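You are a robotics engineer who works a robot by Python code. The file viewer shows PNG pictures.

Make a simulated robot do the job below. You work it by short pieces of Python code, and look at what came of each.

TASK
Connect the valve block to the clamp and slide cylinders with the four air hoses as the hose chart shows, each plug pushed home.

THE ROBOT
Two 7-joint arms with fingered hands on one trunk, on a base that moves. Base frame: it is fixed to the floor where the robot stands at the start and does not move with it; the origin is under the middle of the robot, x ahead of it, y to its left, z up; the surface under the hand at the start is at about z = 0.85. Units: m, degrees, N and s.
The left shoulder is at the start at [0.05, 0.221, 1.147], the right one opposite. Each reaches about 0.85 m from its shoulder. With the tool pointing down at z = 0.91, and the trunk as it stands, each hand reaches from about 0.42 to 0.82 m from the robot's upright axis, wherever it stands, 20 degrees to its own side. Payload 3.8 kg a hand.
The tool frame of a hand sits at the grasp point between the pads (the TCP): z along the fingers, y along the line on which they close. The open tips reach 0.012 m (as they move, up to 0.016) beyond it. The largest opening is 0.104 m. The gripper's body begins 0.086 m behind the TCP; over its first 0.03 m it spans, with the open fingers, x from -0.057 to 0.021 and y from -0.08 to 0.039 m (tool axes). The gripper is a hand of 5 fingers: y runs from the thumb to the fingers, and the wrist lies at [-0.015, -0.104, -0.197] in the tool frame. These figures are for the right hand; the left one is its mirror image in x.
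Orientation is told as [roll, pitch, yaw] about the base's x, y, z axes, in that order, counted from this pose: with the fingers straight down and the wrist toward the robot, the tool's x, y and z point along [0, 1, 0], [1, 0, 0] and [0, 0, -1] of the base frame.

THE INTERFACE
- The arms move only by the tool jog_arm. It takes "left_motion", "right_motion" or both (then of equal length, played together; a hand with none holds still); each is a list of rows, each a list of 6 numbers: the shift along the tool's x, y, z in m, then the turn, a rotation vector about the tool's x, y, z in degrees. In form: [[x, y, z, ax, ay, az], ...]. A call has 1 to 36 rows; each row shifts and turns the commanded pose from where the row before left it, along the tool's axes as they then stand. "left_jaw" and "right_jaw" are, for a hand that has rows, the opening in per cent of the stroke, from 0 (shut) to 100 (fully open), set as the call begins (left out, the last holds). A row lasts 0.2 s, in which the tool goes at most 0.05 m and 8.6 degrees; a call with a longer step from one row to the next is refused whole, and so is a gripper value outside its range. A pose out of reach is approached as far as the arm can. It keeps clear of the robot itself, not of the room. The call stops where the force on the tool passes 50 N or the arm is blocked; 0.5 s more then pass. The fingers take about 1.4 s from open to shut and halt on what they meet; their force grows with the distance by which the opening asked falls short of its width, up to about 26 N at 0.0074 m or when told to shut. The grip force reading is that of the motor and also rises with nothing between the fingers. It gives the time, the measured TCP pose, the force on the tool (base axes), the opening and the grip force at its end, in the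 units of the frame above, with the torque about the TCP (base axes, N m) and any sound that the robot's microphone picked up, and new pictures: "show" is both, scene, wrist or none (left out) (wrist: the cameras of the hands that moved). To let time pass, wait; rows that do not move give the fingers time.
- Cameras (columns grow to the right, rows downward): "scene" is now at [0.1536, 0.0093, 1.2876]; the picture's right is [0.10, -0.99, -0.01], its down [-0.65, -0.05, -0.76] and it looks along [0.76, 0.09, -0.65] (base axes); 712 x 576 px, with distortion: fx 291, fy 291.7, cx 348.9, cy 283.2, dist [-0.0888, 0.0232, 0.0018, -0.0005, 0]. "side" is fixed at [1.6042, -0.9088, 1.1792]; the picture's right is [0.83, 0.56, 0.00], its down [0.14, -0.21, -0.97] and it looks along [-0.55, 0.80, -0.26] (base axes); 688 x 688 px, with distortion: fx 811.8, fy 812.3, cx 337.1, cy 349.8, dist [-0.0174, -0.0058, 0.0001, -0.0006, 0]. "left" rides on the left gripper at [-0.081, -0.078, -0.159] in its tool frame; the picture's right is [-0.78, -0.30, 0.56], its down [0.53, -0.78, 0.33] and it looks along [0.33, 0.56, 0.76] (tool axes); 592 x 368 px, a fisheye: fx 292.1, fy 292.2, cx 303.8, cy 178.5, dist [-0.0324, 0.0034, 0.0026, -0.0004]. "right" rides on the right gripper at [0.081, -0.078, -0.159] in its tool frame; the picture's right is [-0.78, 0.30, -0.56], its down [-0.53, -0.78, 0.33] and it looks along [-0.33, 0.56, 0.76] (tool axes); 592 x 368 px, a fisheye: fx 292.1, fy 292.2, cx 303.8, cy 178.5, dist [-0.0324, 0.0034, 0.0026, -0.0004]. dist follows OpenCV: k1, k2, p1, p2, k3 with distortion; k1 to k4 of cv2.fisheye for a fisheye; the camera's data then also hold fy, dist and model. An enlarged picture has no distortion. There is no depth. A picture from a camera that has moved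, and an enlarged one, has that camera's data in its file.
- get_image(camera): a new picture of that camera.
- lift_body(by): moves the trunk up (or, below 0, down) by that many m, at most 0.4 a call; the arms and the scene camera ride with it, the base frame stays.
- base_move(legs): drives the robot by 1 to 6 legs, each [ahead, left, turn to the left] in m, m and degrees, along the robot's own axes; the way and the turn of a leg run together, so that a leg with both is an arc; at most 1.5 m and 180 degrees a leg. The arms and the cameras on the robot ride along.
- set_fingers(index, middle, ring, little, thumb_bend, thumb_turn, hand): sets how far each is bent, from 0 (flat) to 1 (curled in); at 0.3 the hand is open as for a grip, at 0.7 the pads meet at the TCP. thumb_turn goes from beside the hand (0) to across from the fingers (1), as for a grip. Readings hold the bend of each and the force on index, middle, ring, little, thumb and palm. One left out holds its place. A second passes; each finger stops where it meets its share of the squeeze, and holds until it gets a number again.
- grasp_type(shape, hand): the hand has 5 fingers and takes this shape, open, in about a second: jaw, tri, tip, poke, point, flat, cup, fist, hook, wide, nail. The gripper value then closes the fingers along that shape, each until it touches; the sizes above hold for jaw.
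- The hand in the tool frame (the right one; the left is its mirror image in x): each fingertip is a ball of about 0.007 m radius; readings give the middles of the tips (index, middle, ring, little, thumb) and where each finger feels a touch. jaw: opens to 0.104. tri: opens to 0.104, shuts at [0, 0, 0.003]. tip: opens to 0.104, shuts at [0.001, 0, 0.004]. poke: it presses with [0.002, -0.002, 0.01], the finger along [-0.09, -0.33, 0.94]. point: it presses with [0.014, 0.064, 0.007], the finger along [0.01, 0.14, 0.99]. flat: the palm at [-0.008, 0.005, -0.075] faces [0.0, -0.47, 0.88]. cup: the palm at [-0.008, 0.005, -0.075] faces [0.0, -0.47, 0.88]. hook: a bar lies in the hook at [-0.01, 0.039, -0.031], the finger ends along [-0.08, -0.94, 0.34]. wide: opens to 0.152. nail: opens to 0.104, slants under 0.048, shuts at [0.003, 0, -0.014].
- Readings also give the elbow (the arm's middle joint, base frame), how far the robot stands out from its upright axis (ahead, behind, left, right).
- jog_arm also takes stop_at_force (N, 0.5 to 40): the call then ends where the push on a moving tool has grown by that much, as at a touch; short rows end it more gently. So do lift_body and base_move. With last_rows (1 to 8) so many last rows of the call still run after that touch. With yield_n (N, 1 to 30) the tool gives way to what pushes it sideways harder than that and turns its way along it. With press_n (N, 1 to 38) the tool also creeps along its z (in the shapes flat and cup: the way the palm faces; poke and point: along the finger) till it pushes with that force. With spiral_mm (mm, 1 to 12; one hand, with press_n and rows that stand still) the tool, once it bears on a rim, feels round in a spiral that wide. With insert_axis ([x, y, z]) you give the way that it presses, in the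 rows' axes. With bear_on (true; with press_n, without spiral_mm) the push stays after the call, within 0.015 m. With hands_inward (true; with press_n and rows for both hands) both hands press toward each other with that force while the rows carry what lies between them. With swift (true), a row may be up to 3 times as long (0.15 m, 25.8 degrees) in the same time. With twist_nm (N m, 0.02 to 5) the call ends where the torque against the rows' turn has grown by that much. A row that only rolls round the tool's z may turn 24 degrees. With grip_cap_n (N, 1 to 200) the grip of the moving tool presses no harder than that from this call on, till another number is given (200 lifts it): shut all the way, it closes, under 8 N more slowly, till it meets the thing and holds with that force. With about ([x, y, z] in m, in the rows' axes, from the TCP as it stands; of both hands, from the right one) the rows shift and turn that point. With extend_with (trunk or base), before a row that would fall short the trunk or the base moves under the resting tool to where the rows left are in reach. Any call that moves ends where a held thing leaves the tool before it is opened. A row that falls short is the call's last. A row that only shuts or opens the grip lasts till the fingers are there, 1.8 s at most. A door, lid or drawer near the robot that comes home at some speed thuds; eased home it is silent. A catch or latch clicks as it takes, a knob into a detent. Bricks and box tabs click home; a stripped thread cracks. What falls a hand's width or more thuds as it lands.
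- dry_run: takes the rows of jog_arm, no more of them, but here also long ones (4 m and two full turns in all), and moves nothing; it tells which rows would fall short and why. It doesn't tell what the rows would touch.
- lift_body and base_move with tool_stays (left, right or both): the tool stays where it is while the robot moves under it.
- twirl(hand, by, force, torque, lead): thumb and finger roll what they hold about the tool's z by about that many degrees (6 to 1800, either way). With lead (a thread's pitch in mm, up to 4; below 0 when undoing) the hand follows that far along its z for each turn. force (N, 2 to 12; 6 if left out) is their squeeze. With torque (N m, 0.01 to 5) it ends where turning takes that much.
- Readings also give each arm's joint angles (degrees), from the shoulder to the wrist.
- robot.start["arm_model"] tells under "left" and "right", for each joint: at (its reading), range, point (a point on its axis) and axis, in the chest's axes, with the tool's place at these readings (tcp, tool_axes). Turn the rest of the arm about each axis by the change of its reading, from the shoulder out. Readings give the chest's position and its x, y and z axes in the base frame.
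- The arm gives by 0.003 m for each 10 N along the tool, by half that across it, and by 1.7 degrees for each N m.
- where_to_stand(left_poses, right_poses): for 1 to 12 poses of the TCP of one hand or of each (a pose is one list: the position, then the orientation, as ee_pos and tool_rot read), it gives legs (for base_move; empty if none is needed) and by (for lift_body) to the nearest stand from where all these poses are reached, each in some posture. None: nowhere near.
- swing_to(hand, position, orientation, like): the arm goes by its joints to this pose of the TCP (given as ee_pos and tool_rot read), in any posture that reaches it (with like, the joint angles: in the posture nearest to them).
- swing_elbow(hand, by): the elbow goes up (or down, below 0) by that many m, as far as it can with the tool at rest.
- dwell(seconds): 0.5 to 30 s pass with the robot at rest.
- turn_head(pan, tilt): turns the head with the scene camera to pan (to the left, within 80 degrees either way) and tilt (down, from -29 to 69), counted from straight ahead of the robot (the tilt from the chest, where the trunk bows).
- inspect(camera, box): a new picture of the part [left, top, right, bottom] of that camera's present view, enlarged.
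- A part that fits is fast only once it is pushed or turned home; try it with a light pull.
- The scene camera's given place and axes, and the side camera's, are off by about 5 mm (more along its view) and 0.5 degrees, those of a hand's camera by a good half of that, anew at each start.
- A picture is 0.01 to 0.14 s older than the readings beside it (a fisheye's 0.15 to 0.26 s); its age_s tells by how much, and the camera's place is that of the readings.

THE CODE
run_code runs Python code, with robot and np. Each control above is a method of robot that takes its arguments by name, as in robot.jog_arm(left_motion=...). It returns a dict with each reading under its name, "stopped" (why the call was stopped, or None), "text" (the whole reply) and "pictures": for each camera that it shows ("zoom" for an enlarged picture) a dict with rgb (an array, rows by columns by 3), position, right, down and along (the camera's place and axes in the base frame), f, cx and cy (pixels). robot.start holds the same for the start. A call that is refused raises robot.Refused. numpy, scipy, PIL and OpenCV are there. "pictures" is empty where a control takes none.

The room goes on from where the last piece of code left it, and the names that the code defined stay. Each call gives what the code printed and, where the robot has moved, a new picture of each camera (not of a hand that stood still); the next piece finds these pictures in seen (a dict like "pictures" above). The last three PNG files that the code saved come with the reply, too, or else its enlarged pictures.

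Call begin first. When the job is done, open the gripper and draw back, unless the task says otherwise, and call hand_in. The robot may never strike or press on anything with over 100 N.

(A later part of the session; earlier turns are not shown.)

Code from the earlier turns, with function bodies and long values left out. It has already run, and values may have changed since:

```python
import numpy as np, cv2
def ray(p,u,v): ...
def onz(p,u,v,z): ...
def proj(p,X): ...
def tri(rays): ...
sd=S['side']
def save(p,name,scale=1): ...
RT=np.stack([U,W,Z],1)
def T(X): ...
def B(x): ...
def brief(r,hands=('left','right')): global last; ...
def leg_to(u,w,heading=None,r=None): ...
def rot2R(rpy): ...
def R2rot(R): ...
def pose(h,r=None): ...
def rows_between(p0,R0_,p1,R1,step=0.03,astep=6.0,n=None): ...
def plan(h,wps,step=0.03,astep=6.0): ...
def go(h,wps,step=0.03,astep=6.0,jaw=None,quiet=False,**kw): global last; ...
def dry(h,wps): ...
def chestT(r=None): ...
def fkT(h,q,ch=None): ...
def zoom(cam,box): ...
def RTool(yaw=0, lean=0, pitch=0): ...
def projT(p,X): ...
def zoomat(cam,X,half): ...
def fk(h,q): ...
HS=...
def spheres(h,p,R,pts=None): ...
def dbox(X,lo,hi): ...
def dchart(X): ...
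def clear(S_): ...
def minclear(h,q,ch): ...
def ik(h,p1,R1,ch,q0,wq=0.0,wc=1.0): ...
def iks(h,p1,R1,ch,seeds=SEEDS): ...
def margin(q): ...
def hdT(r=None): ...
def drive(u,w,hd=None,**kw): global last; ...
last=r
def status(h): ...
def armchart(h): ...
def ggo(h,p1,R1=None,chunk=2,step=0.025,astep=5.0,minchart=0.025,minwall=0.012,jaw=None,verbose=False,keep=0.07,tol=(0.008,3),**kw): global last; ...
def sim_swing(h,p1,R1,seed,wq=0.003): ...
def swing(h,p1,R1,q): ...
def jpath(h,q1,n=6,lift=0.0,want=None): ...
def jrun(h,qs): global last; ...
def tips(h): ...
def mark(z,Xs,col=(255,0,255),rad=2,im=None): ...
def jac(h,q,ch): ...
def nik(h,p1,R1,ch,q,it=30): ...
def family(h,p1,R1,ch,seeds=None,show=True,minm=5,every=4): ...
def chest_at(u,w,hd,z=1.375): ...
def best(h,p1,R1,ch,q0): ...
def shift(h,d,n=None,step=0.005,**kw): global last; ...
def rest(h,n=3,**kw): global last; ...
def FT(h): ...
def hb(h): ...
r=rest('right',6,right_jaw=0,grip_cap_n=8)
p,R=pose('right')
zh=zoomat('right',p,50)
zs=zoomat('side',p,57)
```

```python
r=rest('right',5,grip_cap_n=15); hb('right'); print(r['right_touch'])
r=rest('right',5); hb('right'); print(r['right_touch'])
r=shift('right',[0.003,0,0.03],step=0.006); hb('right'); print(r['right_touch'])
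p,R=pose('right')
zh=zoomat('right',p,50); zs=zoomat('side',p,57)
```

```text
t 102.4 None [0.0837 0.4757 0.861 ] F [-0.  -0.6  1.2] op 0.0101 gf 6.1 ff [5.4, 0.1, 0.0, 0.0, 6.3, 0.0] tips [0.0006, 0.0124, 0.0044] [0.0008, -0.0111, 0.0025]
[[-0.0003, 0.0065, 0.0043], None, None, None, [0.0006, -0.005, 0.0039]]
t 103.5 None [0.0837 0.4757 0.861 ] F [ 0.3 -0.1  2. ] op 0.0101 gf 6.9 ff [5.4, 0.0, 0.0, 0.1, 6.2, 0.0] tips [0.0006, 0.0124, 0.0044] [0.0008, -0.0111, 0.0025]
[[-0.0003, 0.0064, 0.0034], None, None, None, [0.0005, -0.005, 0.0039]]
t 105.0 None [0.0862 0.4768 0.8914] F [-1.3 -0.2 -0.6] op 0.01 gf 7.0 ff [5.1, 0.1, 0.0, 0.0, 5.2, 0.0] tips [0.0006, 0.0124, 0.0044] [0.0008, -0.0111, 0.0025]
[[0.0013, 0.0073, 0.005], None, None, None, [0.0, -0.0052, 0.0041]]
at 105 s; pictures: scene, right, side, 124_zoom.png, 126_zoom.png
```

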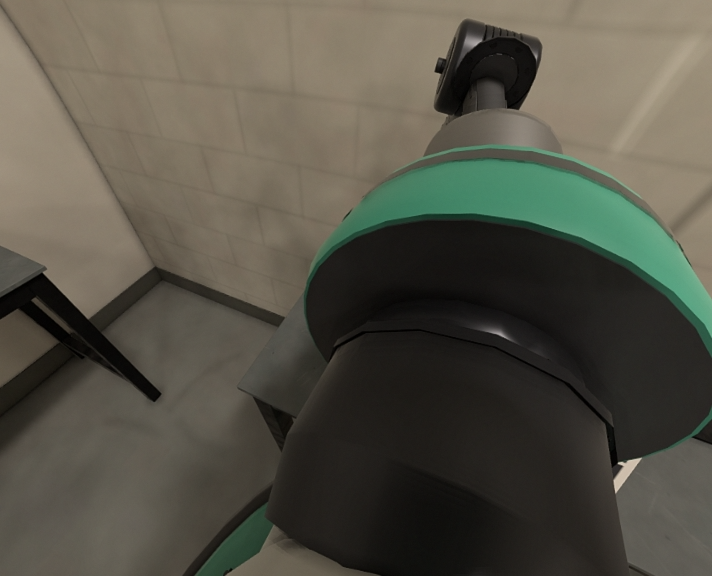

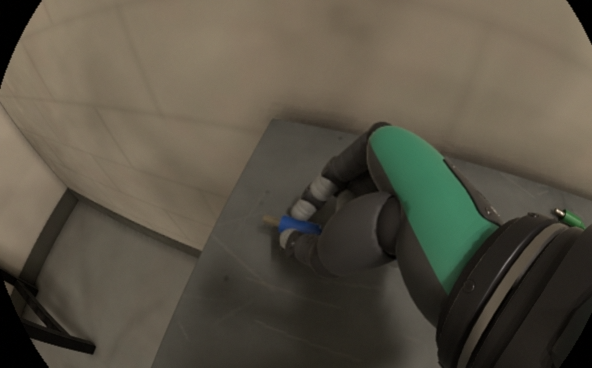

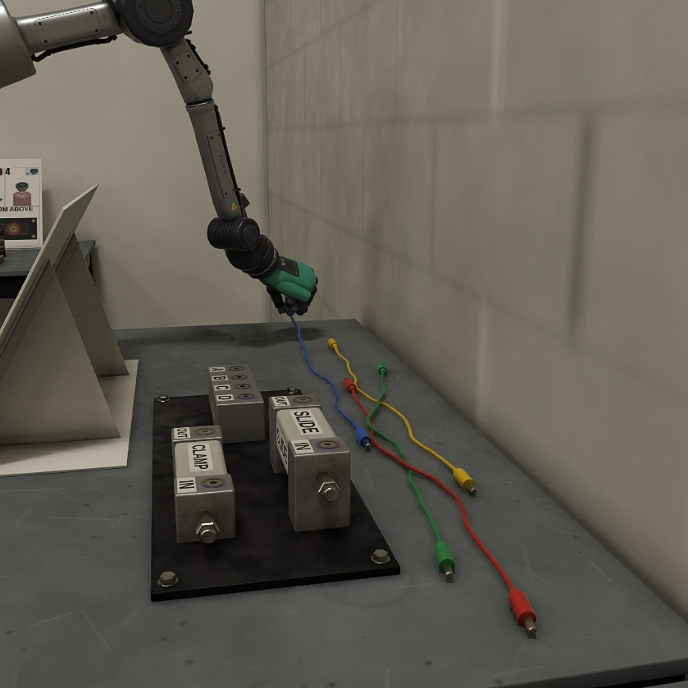

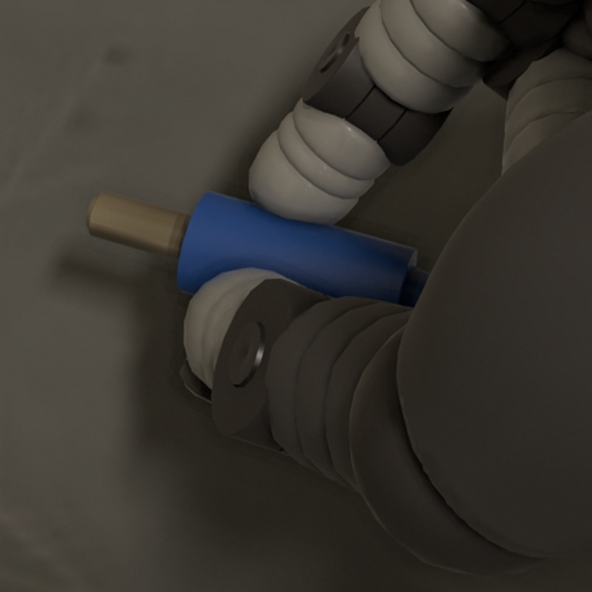

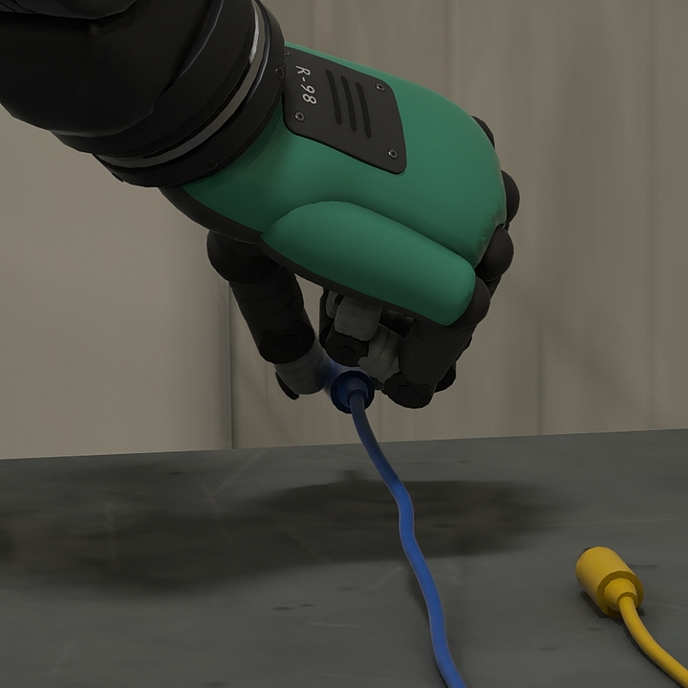

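```python
r=rest('right',6,grip_cap_n=200); hb('right'); print(r['right_touch'])
for b in [(0.50,-0.21,35,1.375),(0.55,-0.21,20,1.375),(0.45,-0.21,20,1.375)]:
    for yw in (135,):
        print(b,yw); family('right',[0.493,0.349,0.917],RTool(yw,52),chest_at(*b),150,minm=15)
```

```text
t 106.5 stopped in row 4 (right hand): the held thing left the tool; the commanded pose is now the measured one [0.0862 0.4768 0.891 ] F [-0.6 -0.5  0.3] op 0.0004 gf 9.0 ff [0.0, 0.0, 0.0, 0.0, 0.0, 0.0] tips [0.0015, 0.008, 0.0054] [-0.0001, -0.0058, 0.0032]
Traceback (most recent call last):
  File "code34", line 2, in <module>
    r=rest('right',6,grip_cap_n=200); hb('right'); print(r['right_touch'])
                                                         ~^^^^^^^^^^^^^^^
KeyError: 'right_touch'
at 106 s; pictures: scene, right, side
```

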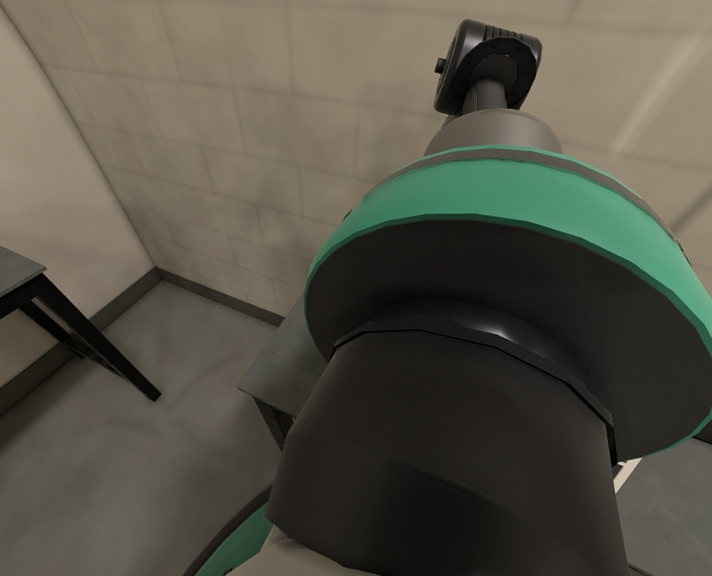

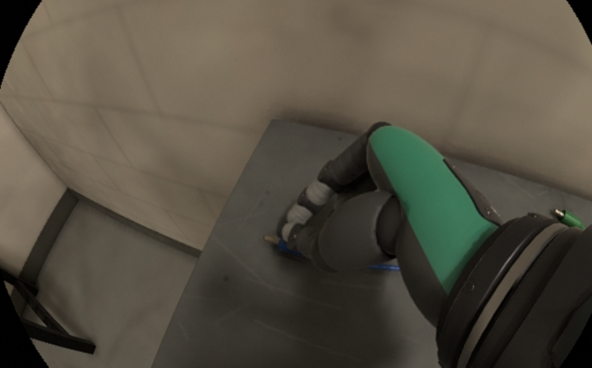

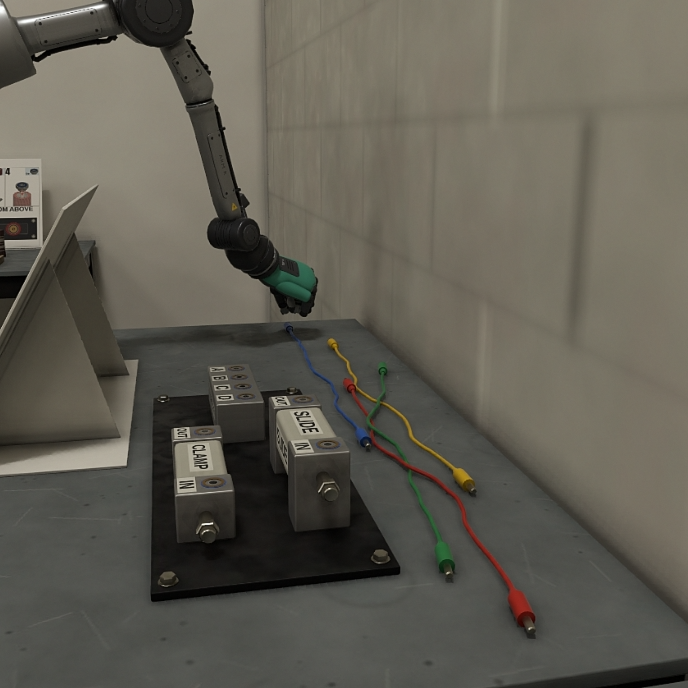

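```python
def hb(h):
    r=last; print('t',r['time'],r['stopped'],pose(h)[0],'F',FT(h).round(1),'op',r[h+'_opening'],'gf',r[h+'_grasp_force'],'ff',r[h+'_finger forces'],'tips',r[h+'_fingertips'][0],r[h+'_fingertips'][4],'touch',r.get(h+'_touch'))
r=robot.grasp_type(shape='nail',hand='right'); last=r
r=rest('right',6,right_jaw=24,grip_cap_n=15); hb('right')
r=ggo('right',[0.088,0.477,0.875],RTool(0,-24))
hb('right')
p,R=pose('right'); c=p+R@[0.003,0,-0.014]
zh=zoomat('right',c+[0,0,-0.012],50); zs=zoomat('side',c,57)
```

```text
t 110.2 None [0.0862 0.4767 0.891 ] F [-0.1 -0.5  1.2] op 0.0242 gf 0.0 ff [0.0, 0.0, 0.0, 0.0, 0.1, 0.1] tips [0.0034, 0.0196, -0.0122] [0.0027, -0.021, -0.0146] touch None
t 111.7 stopped None
  right T [0.0894 0.476  0.8748] rot [24.1, -0.2, 46.7] F [0.1, -0.5, 0.8] op 0.0242 gf 0.1 q [-42.3, 123.5, -42.9, 96.2, 164.1, 27.2, 46.6] elbT [0.2128 0.2499 1.3512]
  base T [ 0.3273 -0.2345] 133.5 chest [ 0.3453 -0.2324  1.2679] trunk [-0.336, 0.121]
  err 0.0018 m 0.2 deg swings 0 worst {'chart': 0.111, 'wall': 0.086, 'table': 0.038, 'valve': 0.258, 'slide': 0.452, 'clamp': 0.462, 'card': 0.884}
t 111.7 None [0.0894 0.476  0.8748] F [ 0.4 -0.3  0.8] op 0.0242 gf 0.1 ff [0.1, 0.0, 0.0, 0.1, 0.1, 0.0] tips [0.0034, 0.0196, -0.0122] [0.0027, -0.021, -0.0146] touch None
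at 112 s; pictures: scene, right, side, 135_zoom.png, 137_zoom.png
```

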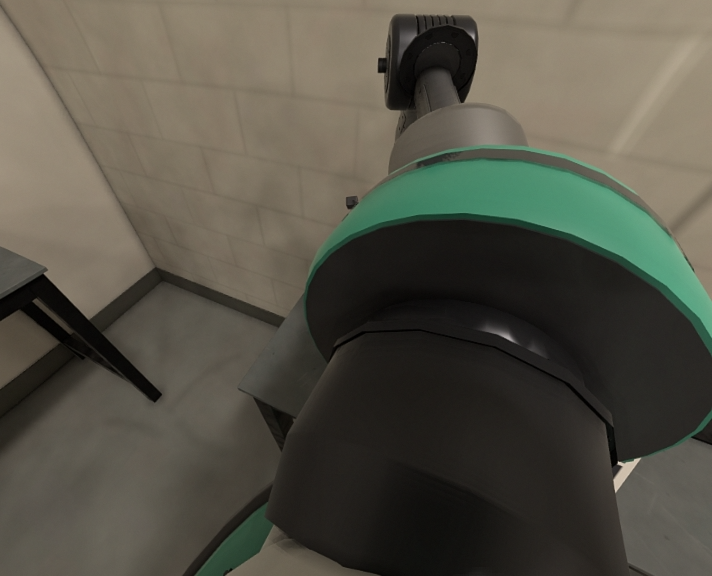

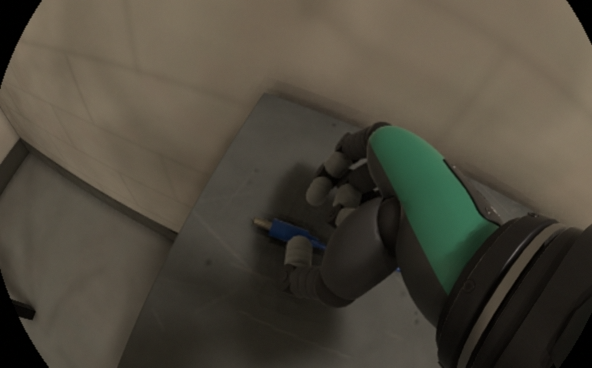

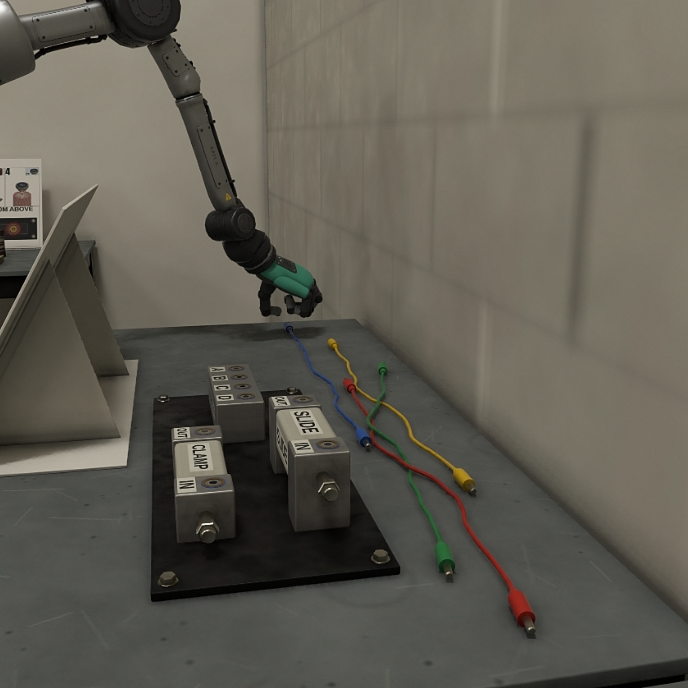

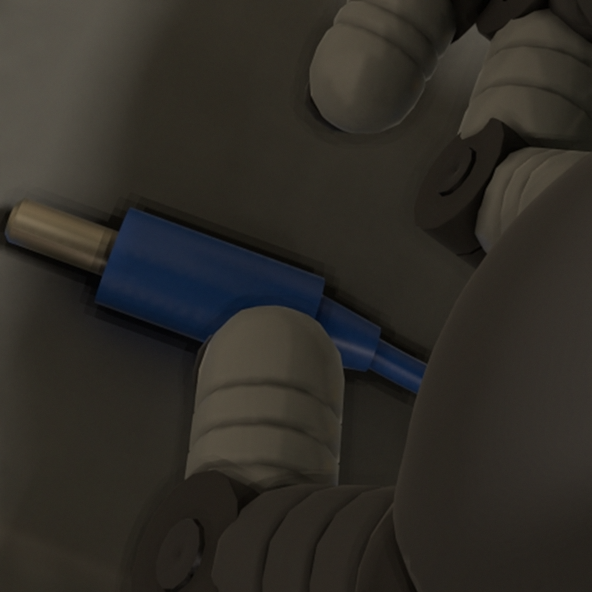

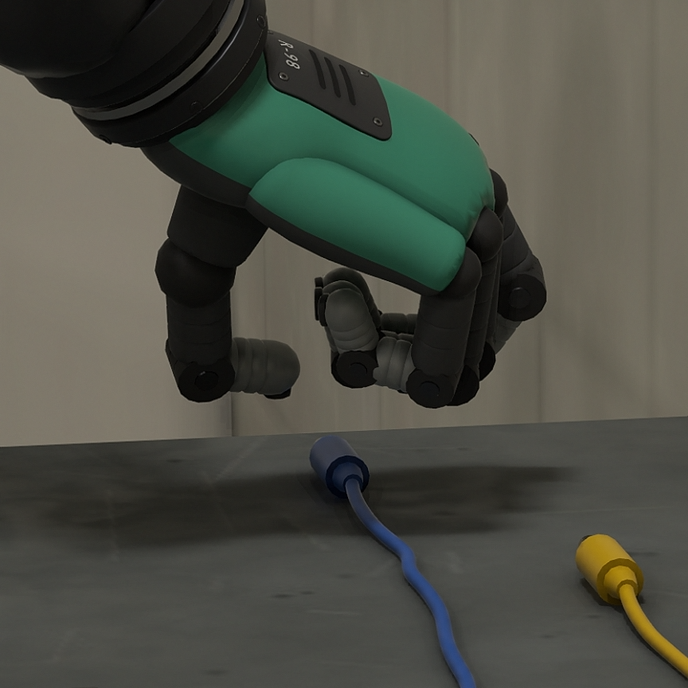

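```python
pts_=[T(onz(zh,*uv,0.8552)) for uv in [(8,220),(112,256),(315,320)]]; print(pts_)
cen=(pts_[1]+pts_[2])/2; dv=pts_[0]-pts_[2]; yw=np.degrees(np.arctan2(-dv[1],-dv[0])); print(cen,yw)
Rg=RTool(yw,-27)
tg=cen+[0.002,-0.002,0.012]-Rg@[0.003,0,-0.0135]
r=ggo('right',tg,Rg)
r=shift('right',[0,0,-0.02],step=0.002,stop_at_force=3); hb('right')
p,R=pose('right'); c=p+R@[0.003,0,-0.014]
zh=zoomat('right',c,50); zs=zoomat('side',c,57)
```

```text
[array([0.056 , 0.4794, 0.8552]), array([0.0702, 0.4799, 0.8552]), array([0.0977, 0.4816, 0.8552])]
[0.0839 0.4808 0.8552] 3.034995382324355
t 112.4 stopped None
  right T [0.0824 0.4803 0.854 ] rot [27.1, 0.4, 49.4] F [-0.4, 0.4, 0.5] op 0.0242 gf 0.1 q [-42.0, 115.9, -39.8, 91.1, 157.4, 27.2, 46.1] elbT [0.239  0.2667 1.3295]
  base T [ 0.3274 -0.2344] 133.5 chest [ 0.3455 -0.2323  1.2665] trunk [-0.336, 0.121]
  err 0.0018 m 0.5 deg swings 0 worst {'chart': 0.111, 'wall': 0.08, 'table': 0.015, 'valve': 0.254, 'slide': 0.452, 'clamp': 0.463, 'card': 0.886}
t 114.5 stopped in row 8 (right hand): the force on the tool changed by as much as was asked; the commanded pose now lies on the row's line, as far along as the tool got [0.0813 0.4792 0.8437] F [-0.6 -0.4  0.9] op 0.0247 gf 0.0 ff [0.6, 0.0, 0.0, 0.0, 0.8, 0.0] tips [0.0021, 0.0203, -0.0138] [0.0027, -0.021, -0.0146] touch [[-0.0036, 0.0213, -0.0081], None, None, None, [-0.0018, -0.0233, -0.007]]
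at 114 s; pictures: scene, right, side, 142_zoom.png, 144_zoom.png
```

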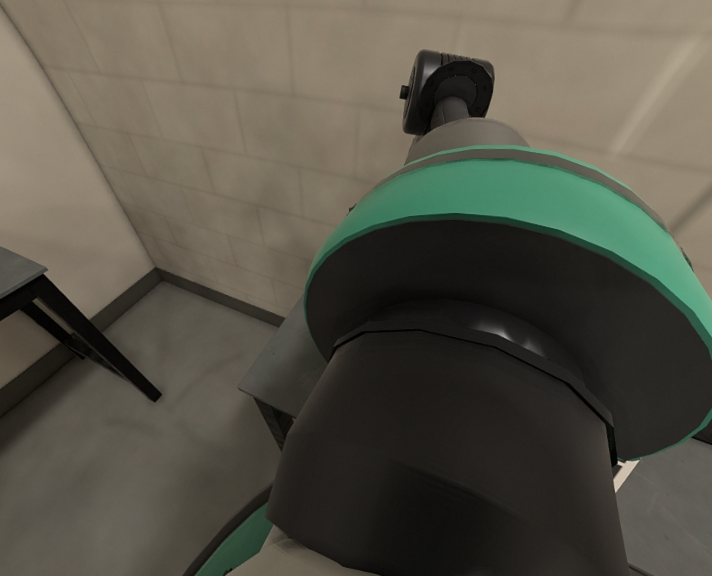

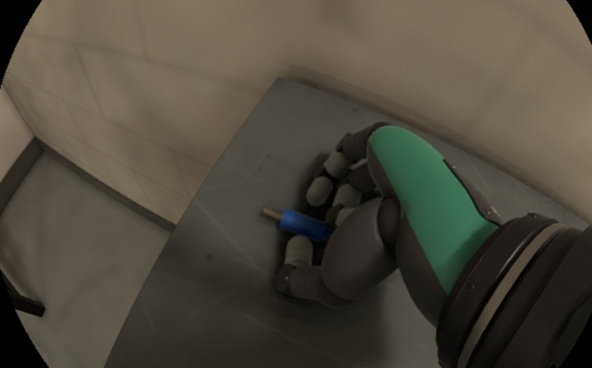

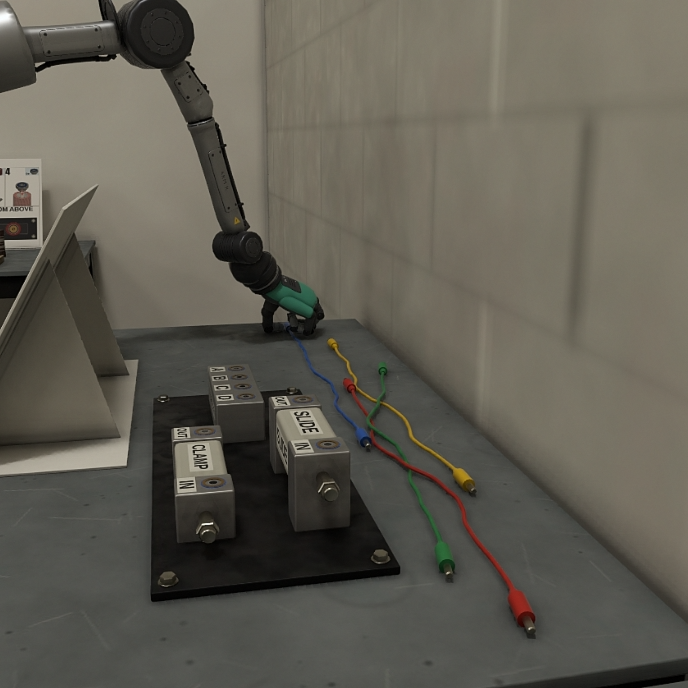

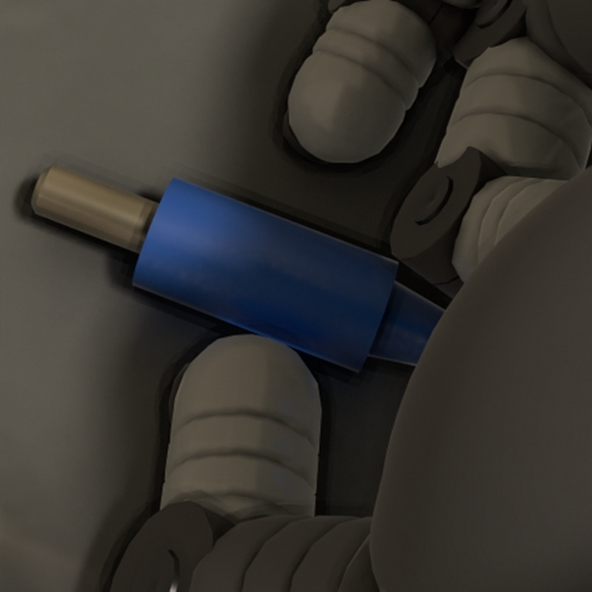

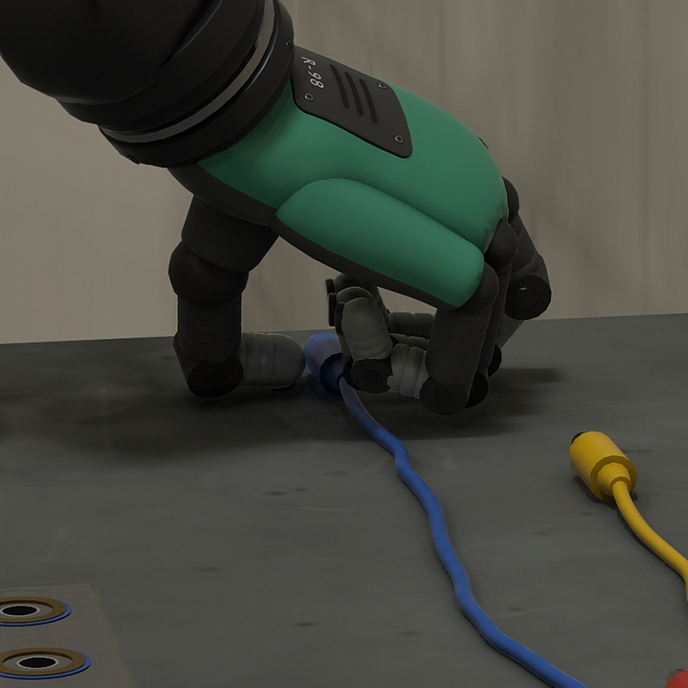

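```python
r=rest('right',8,right_jaw=0,grip_cap_n=10,press_n=3); hb('right')
r=rest('right',4); hb('right')
p,R=pose('right'); c=p+R@[0.003,0,-0.014]
zh=zoomat('right',c,50); zs=zoomat('side',c,57)
```

```text
t 117.0 None [0.0803 0.4798 0.8435] F [-0.4 -0.9  3.2] op 0.0086 gf 9.6 ff [7.3, 0.1, 0.0, 0.0, 8.4, 0.1] tips [0.0038, 0.0101, -0.0147] [0.0031, -0.0128, -0.0163] touch [[0.0034, 0.005, -0.0138], None, None, None, [0.0022, -0.007, -0.0141]]
t 118.0 None [0.0803 0.48   0.8438] F [-0.1  0.3  3.3] op 0.0074 gf 10.1 ff [10.8, 0.0, 0.0, 0.1, 9.5, 0.1] tips [0.0049, 0.0087, -0.0134] [0.0031, -0.0128, -0.0163] touch [[0.0035, 0.006, -0.013], None, None, None, [0.0015, -0.0083, -0.0138]]
at 118 s; pictures: scene, right, side, 149_zoom.png, 151_zoom.png
```

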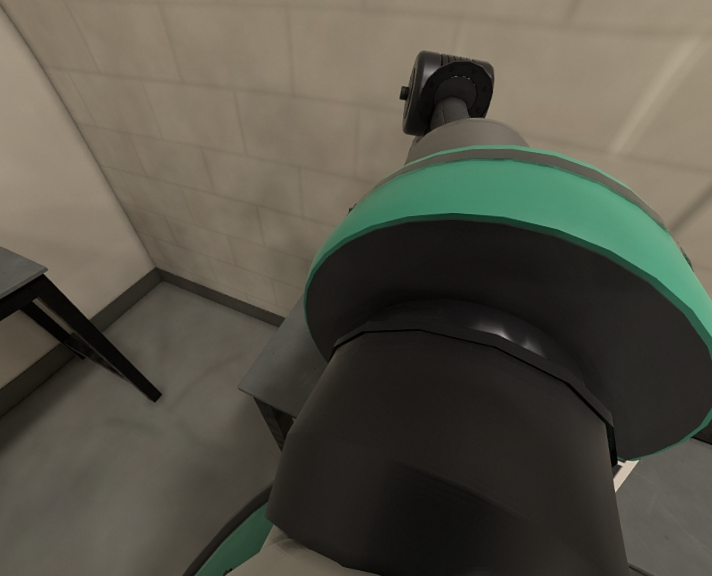

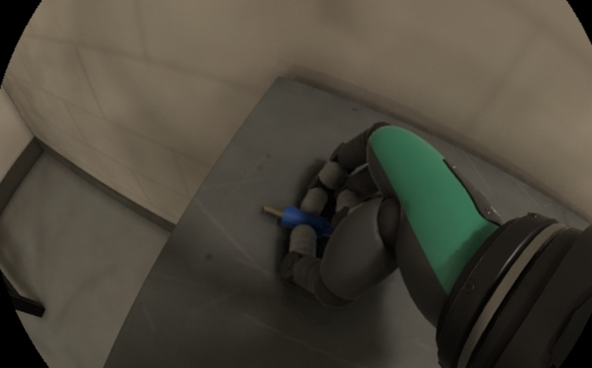

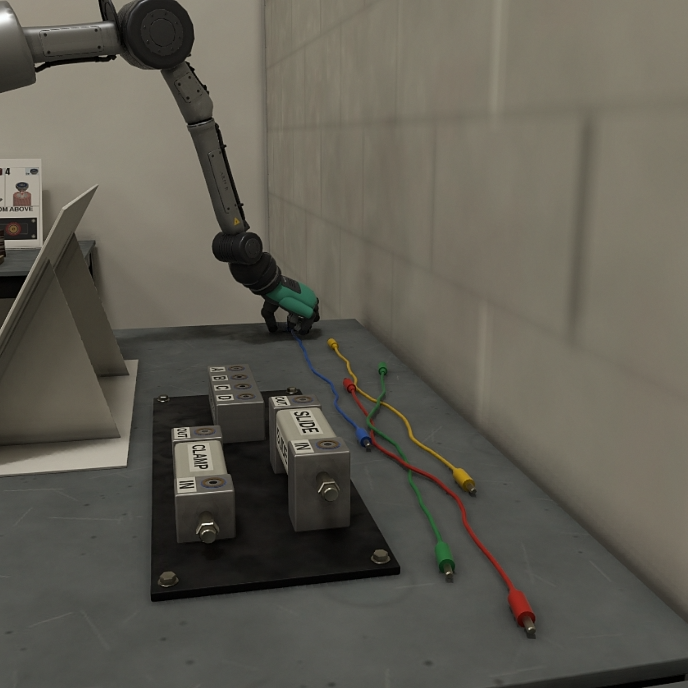

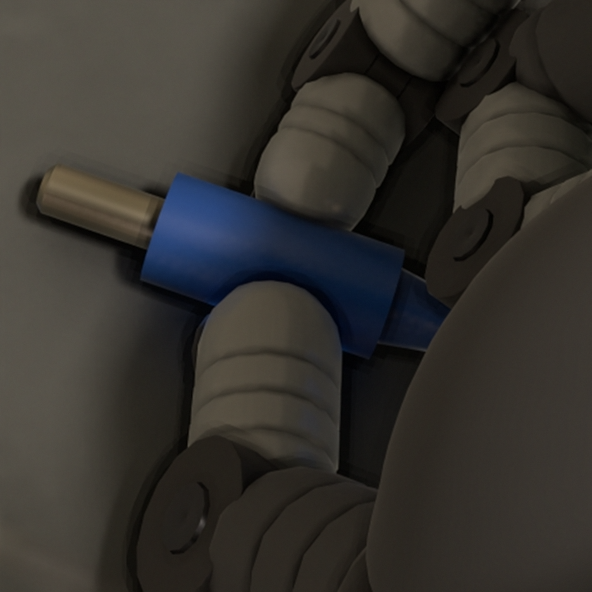

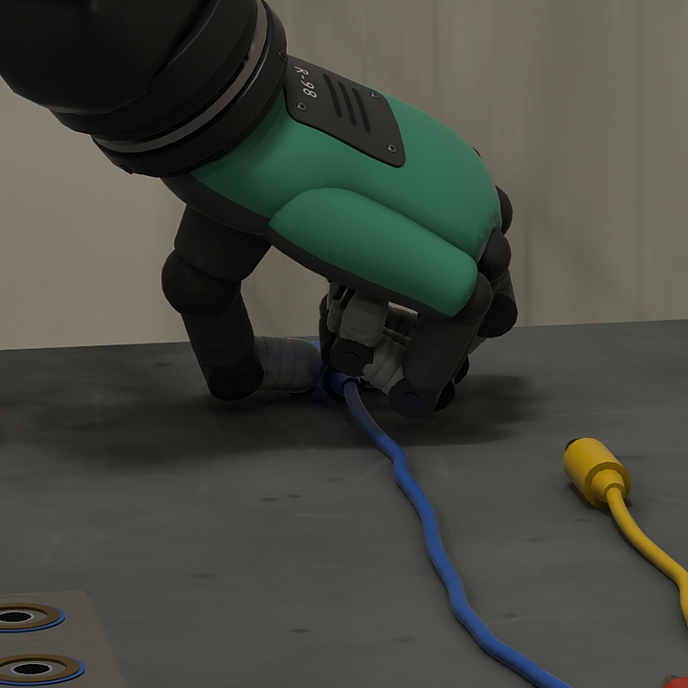

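```python
PIN=np.array([0.003,0,-0.0145])
def pin(h):
    p,R=pose(h); return p+R@(PIN*[1 if h=='right' else -1,1,1])
def handzoom(h):
    cx=303 if h=='right' else 289
    return zoom(h,[cx-50,225-50,cx+50,225+50])
z0=handzoom('right')
r=shift('right',[0.003,0,0.024],step=0.006); hb('right')
z1=handzoom('right')
r=robot.dwell(seconds=5); last=r; hb('right')
z2=handzoom('right'); zs=zoomat('side',pin('right'),57)
save(np.hstack([cv2.resize(z['rgb'],(440,440),interpolation=cv2.INTER_AREA) for z in (z0,z1,z2)]),'a.png'); save(zs,'b.png')
```

```text
t 119.2 None [0.0836 0.4795 0.8657] F [-0.9 -1.   0.6] op 0.0068 gf 4.6 ff [5.4, 0.1, 0.0, 0.1, 5.0, 0.0] tips [0.0039, 0.0084, -0.013] [0.003, -0.0139, -0.0149] touch [[0.0038, 0.0042, -0.0133], None, None, None, [0.0016, -0.0082, -0.0127]]
t 124.2 None [0.0838 0.4789 0.8661] F [-0.6  0.2  0.5] op 0.0068 gf 4.7 ff [5.4, 0.1, 0.0, 0.0, 4.9, 0.1] tips [0.0039, 0.0084, -0.013] [0.003, -0.0139, -0.0149] touch [[0.004, 0.0048, -0.0125], None, None, None, [0.0031, -0.0084, -0.0132]]
at 124 s; pictures: scene, right, side, a.png, b.png
```

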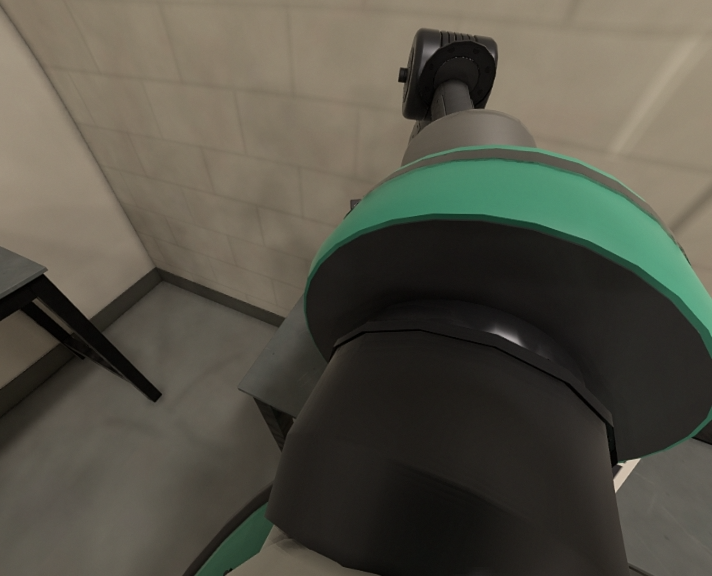

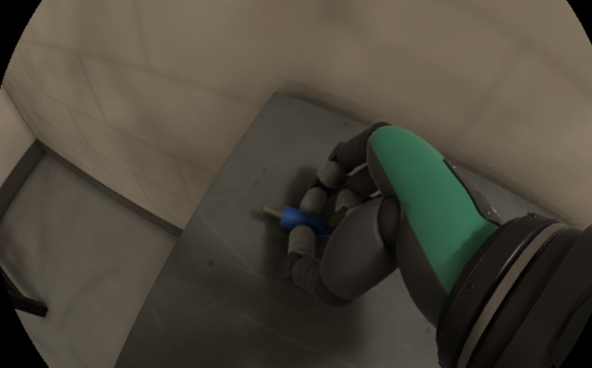

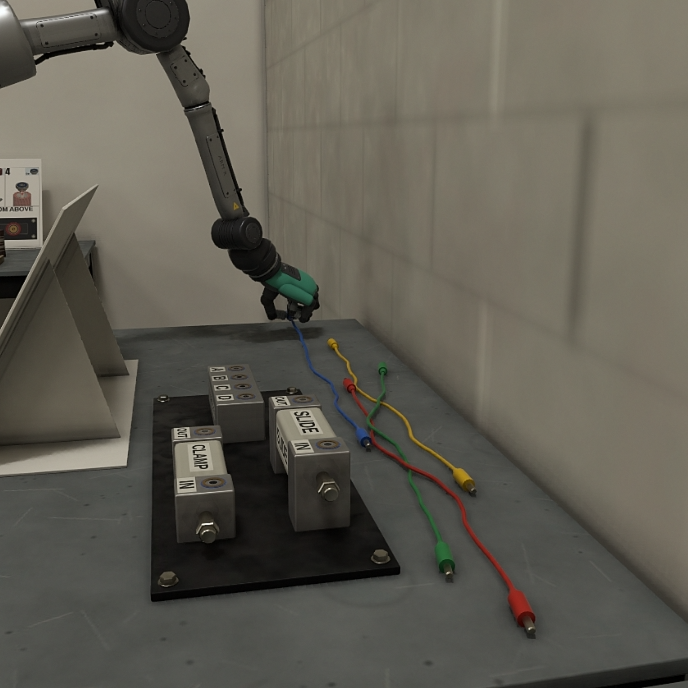

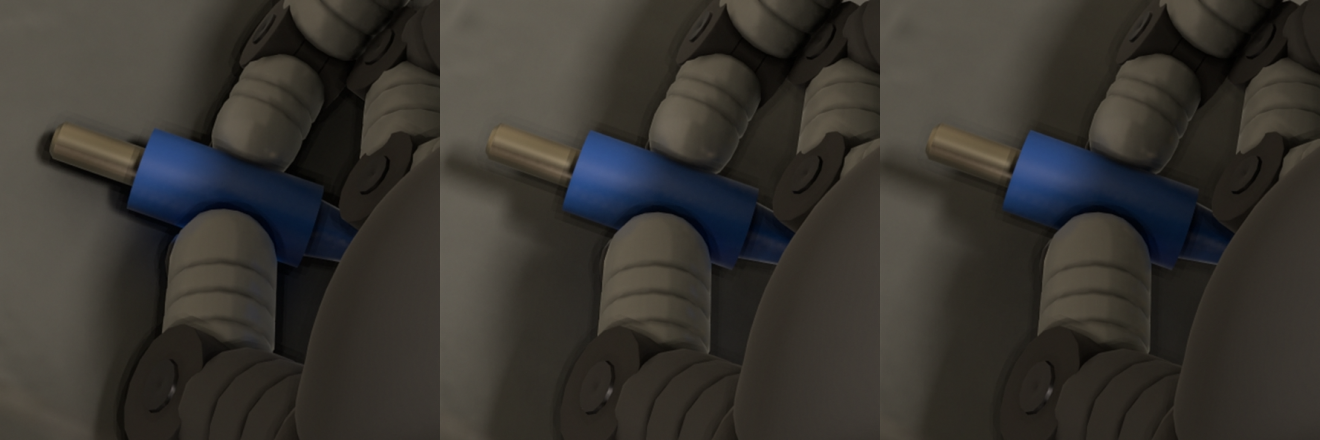

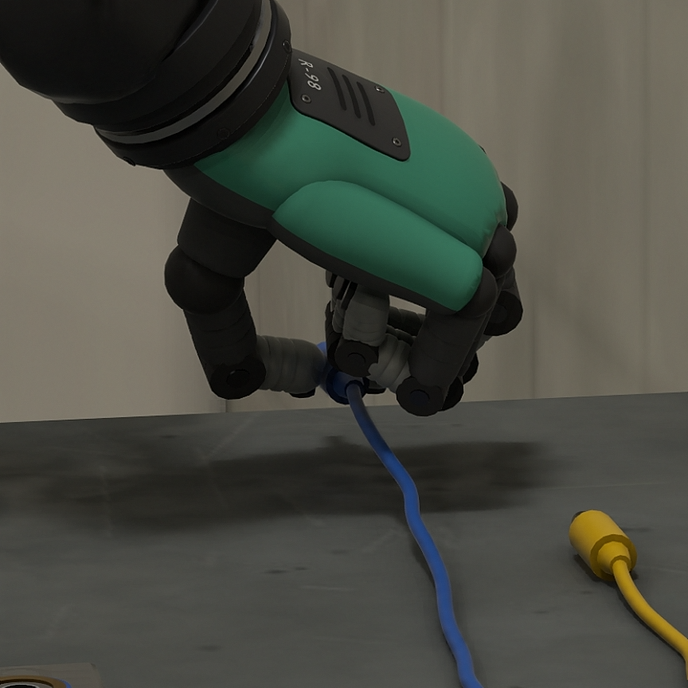

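```python
def tcp_for(h,c,R): return np.array(c,float)-R@(PIN*[1 if h=='right' else -1,1,1])
for b in [(0.50,-0.21,35,1.375),(0.60,-0.21,35,1.375),(0.55,-0.21,15,1.375),(0.62,-0.22,55,1.35)]:
    for yw in (122,):
        Rr=RTool(yw,63); print(b,yw); family('right',tcp_for('right',[0.493,0.349,0.917],Rr),Rr,chest_at(*b),150,minm=15)
```

```text
(0.5, -0.21, 35, 1.375) 122
(0.6, -0.21, 35, 1.375) 122
(0.55, -0.21, 15, 1.375) 122
(0.62, -0.22, 55, 1.35) 122
at 124 s; pictures: none, as the robot has not moved
```

```python
for uv in [(119,437),(126,374),(127,467),(138,360)]: print(T(onz(sd,*uv,0.846)))
def onu(p,uv,u):
    o,d=ray(p,*uv); o=T(o); d=d@RT; return o+d*(u-o[0])/d[0]
print(onu(sd,(45,262),0.60),onu(sd,(74,232),0.29))
p,R=pose('right'); cc=p+R@[0.081,-0.078,-0.159]
r=robot.turn_head(pan=-60,tilt=40); last=r
zs=zoomat('side',cc,57); save(mark(zs,[cc]),'a.png')
```

```text
[0.5592 0.2059 0.846 ]
[0.3023 0.2055 0.846 ]
[0.6498 0.2176 0.846 ]
[0.2292 0.2209 0.846 ]
[0.6    0.1488 1.0544] [0.29   0.1487 1.0494]
at 125 s; pictures: scene, side, a.png
```

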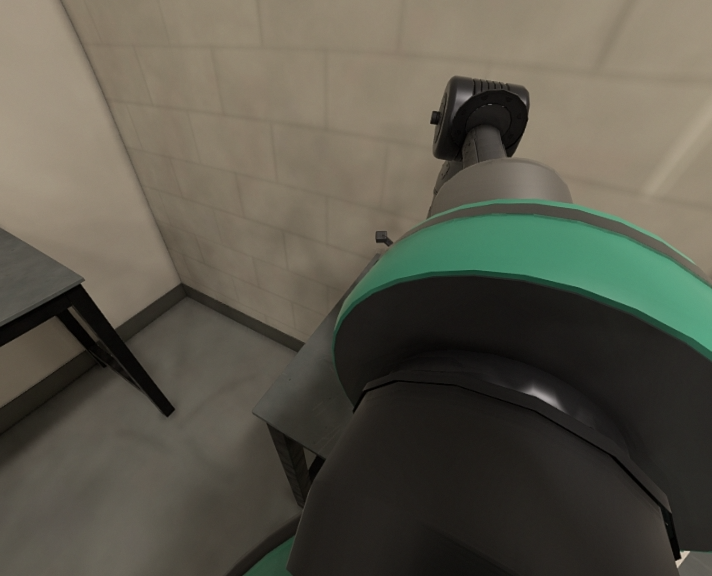

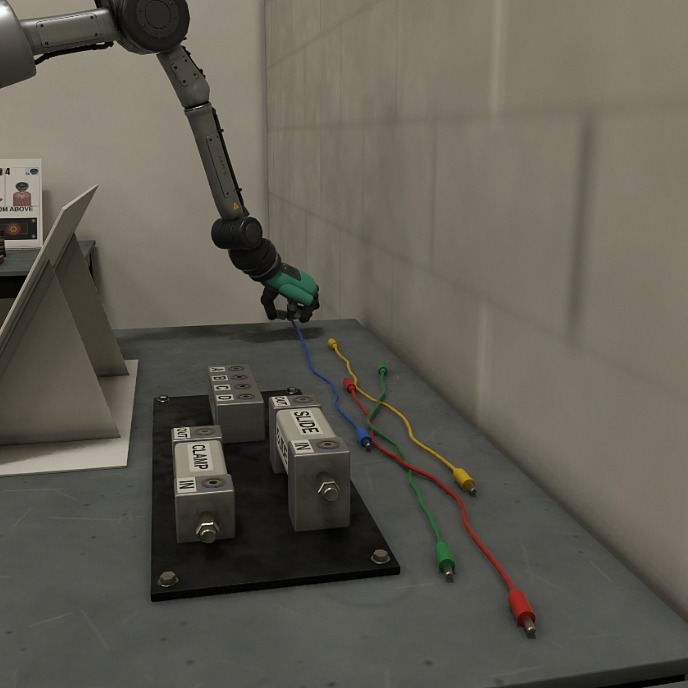

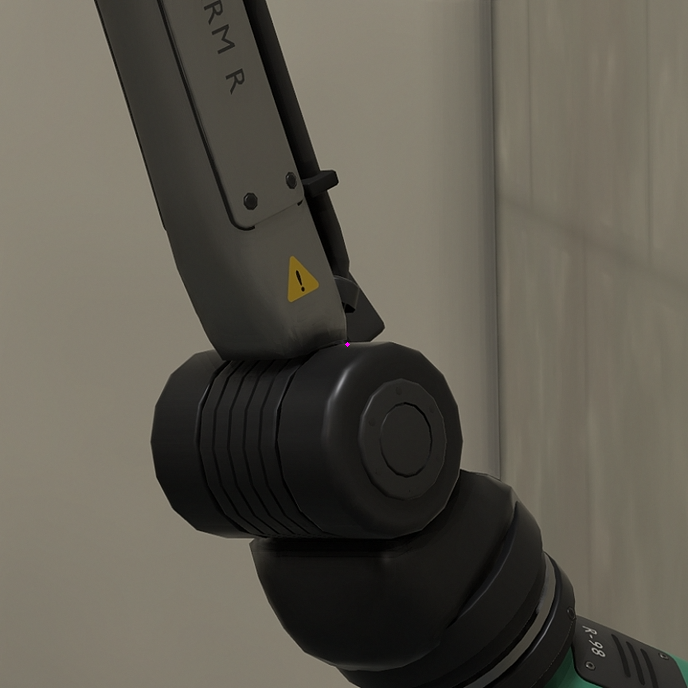

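```python
def dprism(X,poly,u0,u1):
    poly=np.array(poly); Q=X[:,1:3]; dm=np.full(len(X),9.); ins=np.ones(len(X),bool); n=len(poly)
    for i in range(n):
        a=poly[i];b=poly[(i+1)%n];e=b-a;t=np.clip((Q-a)@e/(e@e),0,1)
        dm=np.minimum(dm,np.linalg.norm(Q-a-t[:,None]*e,axis=1)); ins&=(e[0]*(Q-a)[:,1]-e[1]*(Q-a)[:,0])>0
    d2=np.where(ins,-dm,dm); du=np.maximum(u0-X[:,0],X[:,0]-u1)
    d=np.stack([d2,du],1); return np.linalg.norm(np.maximum(d,0),axis=1)+np.minimum(d.max(1),0)
def dchart(X):
    return np.minimum(dprism(X,[[0.02,0.85],[0.04,0.85],[0.187,1.112],[0.174,1.116]],0.23,0.655),dprism(X,[[0.03,0.85],[0.21,0.85],[0.15,1.055]],0.285,0.59))
HS[11]=[0.085,-0.085,-0.168,0.022]; HS[12]=[0.045,-0.08,-0.175,0.02]; HS[10,3]=0.048
for b in [(0.50,-0.21,35,1.375),(0.60,-0.21,35,1.375),(0.55,-0.21,15,1.375),(0.62,-0.22,55,1.35)]:
    for yw in (125,):
        Rr=RTool(yw,63); print(b,yw); f_=family('right',tcp_for('right',[0.493,0.349,0.917],Rr),Rr,chest_at(*b),150,minm=15)
print(minclear('right',f_[0],chest_at(*b)))
```

```text
(0.5, -0.21, 35, 1.375) 125
    [  68.   63. -130.   83.   65.   39.  -63.] m 17 el [0.8  0.18 1.3 ] 0.041 0.238
    [  65.   64. -125.   83. -119.  -38.  118.] m 22 el [0.81 0.18 1.3 ] 0.042 0.238
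    [ 46.  67. -99.  82.  46.  32. -54.] m 48 el [0.83 0.16 1.27] 0.043 0.238
    [  44.   67.  -96.   83. -136.  -31.  127.] m 28 el [0.83 0.15 1.27] 0.043 0.238
    [ 25.  66. -71.  83.  26.  27. -42.] m 61 el [0.84 0.13 1.25] 0.044 0.238
    [  8.  61. -46.  83.  -1.  25. -23.] m 61 el [0.85 0.1  1.22] 0.044 0.238
    [ -1.  55. -30.  83. -24.  27.  -8.] m 61 el [0.85 0.08 1.2 ] 0.042 0.238
    [ -8.  43. -12.  83. -53.  34.   9.] m 58 el [0.84 0.04 1.16] 0.035 0.238
    [ -9.  28.   5.  83. -77.  47.  18.] m 51 el [ 0.8  -0.    1.12] 0.021 0.238
(0.6, -0.21, 35, 1.375) 125
    [  65.   52. -121.   79.   74.   31.  -69.] m 26 el [0.85 0.19 1.28] 0.056 0.238
    [ 50.  55. -98.  79.  55.  23. -61.] m 49 el [0.87 0.17 1.25] 0.059 0.238
    [  50.   55.  -98.   79. -125.  -23.  119.] m 39 el [0.87 0.17 1.25] 0.059 0.238
    [ 34.  54. -74.  79.  25.  17. -42.] m 65 el [0.89 0.15 1.22] 0.061 0.238
    [ 25.  52. -61.  79.   2.  16. -24.] m 65 el [0.89 0.13 1.2 ] 0.06 0.238
    [ 16.  48. -46.  79. -27.  17.  -2.] m 65 el [0.89 0.11 1.18] 0.059 0.238
    [ 10.  42. -34.  79. -50.  22.  13.] m 65 el [0.89 0.08 1.16] 0.056 0.238
    [   4.   32.  -18.   79.  107.  -30. -157.] m 15 el [0.87 0.05 1.13] 0.049 0.238
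    [  2.  28. -12.  79. -80.  34.  25.] m 51 el [0.86 0.03 1.12] 0.045 0.238
    [   1.   13.    5.   79.   82.  -47. -155.] m 17 el [ 0.81 -0.    1.09] 0.027 0.238
    [   3.    5.   13.   79. -106.   54.   23.] m 28 el [ 0.78 -0.02  1.09] 0.017 0.238
(0.55, -0.21, 15, 1.375) 125
    [  71.   28. -131.   62.   58.   36.  -47.] m 16 el [0.81 0.13 1.27] 0.033 0.238
    [  69.   29. -127.   62. -127.  -34.  135.] m 20 el [0.81 0.13 1.27] 0.034 0.238
    [  61.   33. -110.   62. -149.  -29.  145.] m 15 el [0.83 0.11 1.24] 0.038 0.238
    [  59.   34. -107.   62.   26.   29.  -32.] m 40 el [0.84 0.1  1.24] 0.039 0.238
    [ 44.  34. -78.  62. -15.  28.  -8.] m 57 el [0.85 0.07 1.19] 0.041 0.238
    [ 35.  31. -61.  62. -40.  31.   5.] m 54 el [0.84 0.05 1.17] 0.038 0.238
    [ 27.  26. -43.  62. -62.  37.  14.] m 49 el [0.83 0.02 1.14] 0.032 0.238
    [ 20.  15. -21.  62. -86.  48.  18.] m 38 el [ 0.79 -0.01  1.12] 0.02 0.238
(0.62, -0.22, 55, 1.35) 125
    [  66.   77. -125.   95.   87.   37.  -82.] m 22 el [0.83 0.24 1.3 ] 0.063 0.238
    [  48.   78. -105.   95.  -97.  -33.   98.] m 42 el [0.85 0.23 1.29] 0.064 0.238
    [ 33.  79. -88.  95.  80.  30. -81.] m 49 el [0.86 0.23 1.28] 0.064 0.238
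    [  28.   79.  -81.   95. -101.  -29.  100.] m 49 el [0.86 0.22 1.28] 0.065 0.238
    [   9.   77.  -59.   95. -107.  -26.  102.] m 49 el [0.87 0.21 1.26] 0.065 0.238
    [ -6.  74. -41.  95.  65.  22. -75.] m 49 el [0.88 0.2  1.25] 0.066 0.238
    [ -11.   72.  -35.   95. -119.  -20.  108.] m 45 el [0.89 0.2  1.24] 0.066 0.238
    [-21.  65. -19.  95.  38.  15. -56.] m 45 el [0.9  0.17 1.22] 0.066 0.238
    [ -21.   65.  -18.   95. -143.  -14.  125.] m 21 el [0.9  0.17 1.22] 0.066 0.238
    [-24.  60. -12.  95.  16.  12. -39.] m 42 el [0.91 0.15 1.2 ] 0.066 0.238
    [-25.  56.  -7.  95.  -8.  12. -18.] m 41 el [0.91 0.14 1.19] 0.065 0.238
    [-26.  48.  -0.  95. -40.  15.   8.] m 40 el [0.91 0.11 1.16] 0.063 0.238
    [-25.  39.   7.  95. -65.  22.  24.] m 41 el [0.9  0.08 1.13] 0.059 0.238
    [ -23.   31.   13.   95.  102.  -29. -150.] m 22 el [0.88 0.05 1.11] 0.055 0.238
    [-21.  22.  19.  95. -87.  36.  32.] m 45 el [0.86 0.03 1.09] 0.046 0.238
    [ -14.    9.   29.   95.   80.  -50. -149.] m 23 el [ 0.81 -0.01  1.07] 0.028 0.238
    [  -9.    0.   37.   95. -108.   58.   28.] m 23 el [ 0.77 -0.03  1.06] 0.014 0.238
{'chart': 0.063, 'wall': 0.238, 'table': 0.042, 'valve': 0.008, 'slide': 0.077, 'clamp': 0.008, 'card': 0.336}
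at 125 s; pictures: none, as the robot has not moved
```

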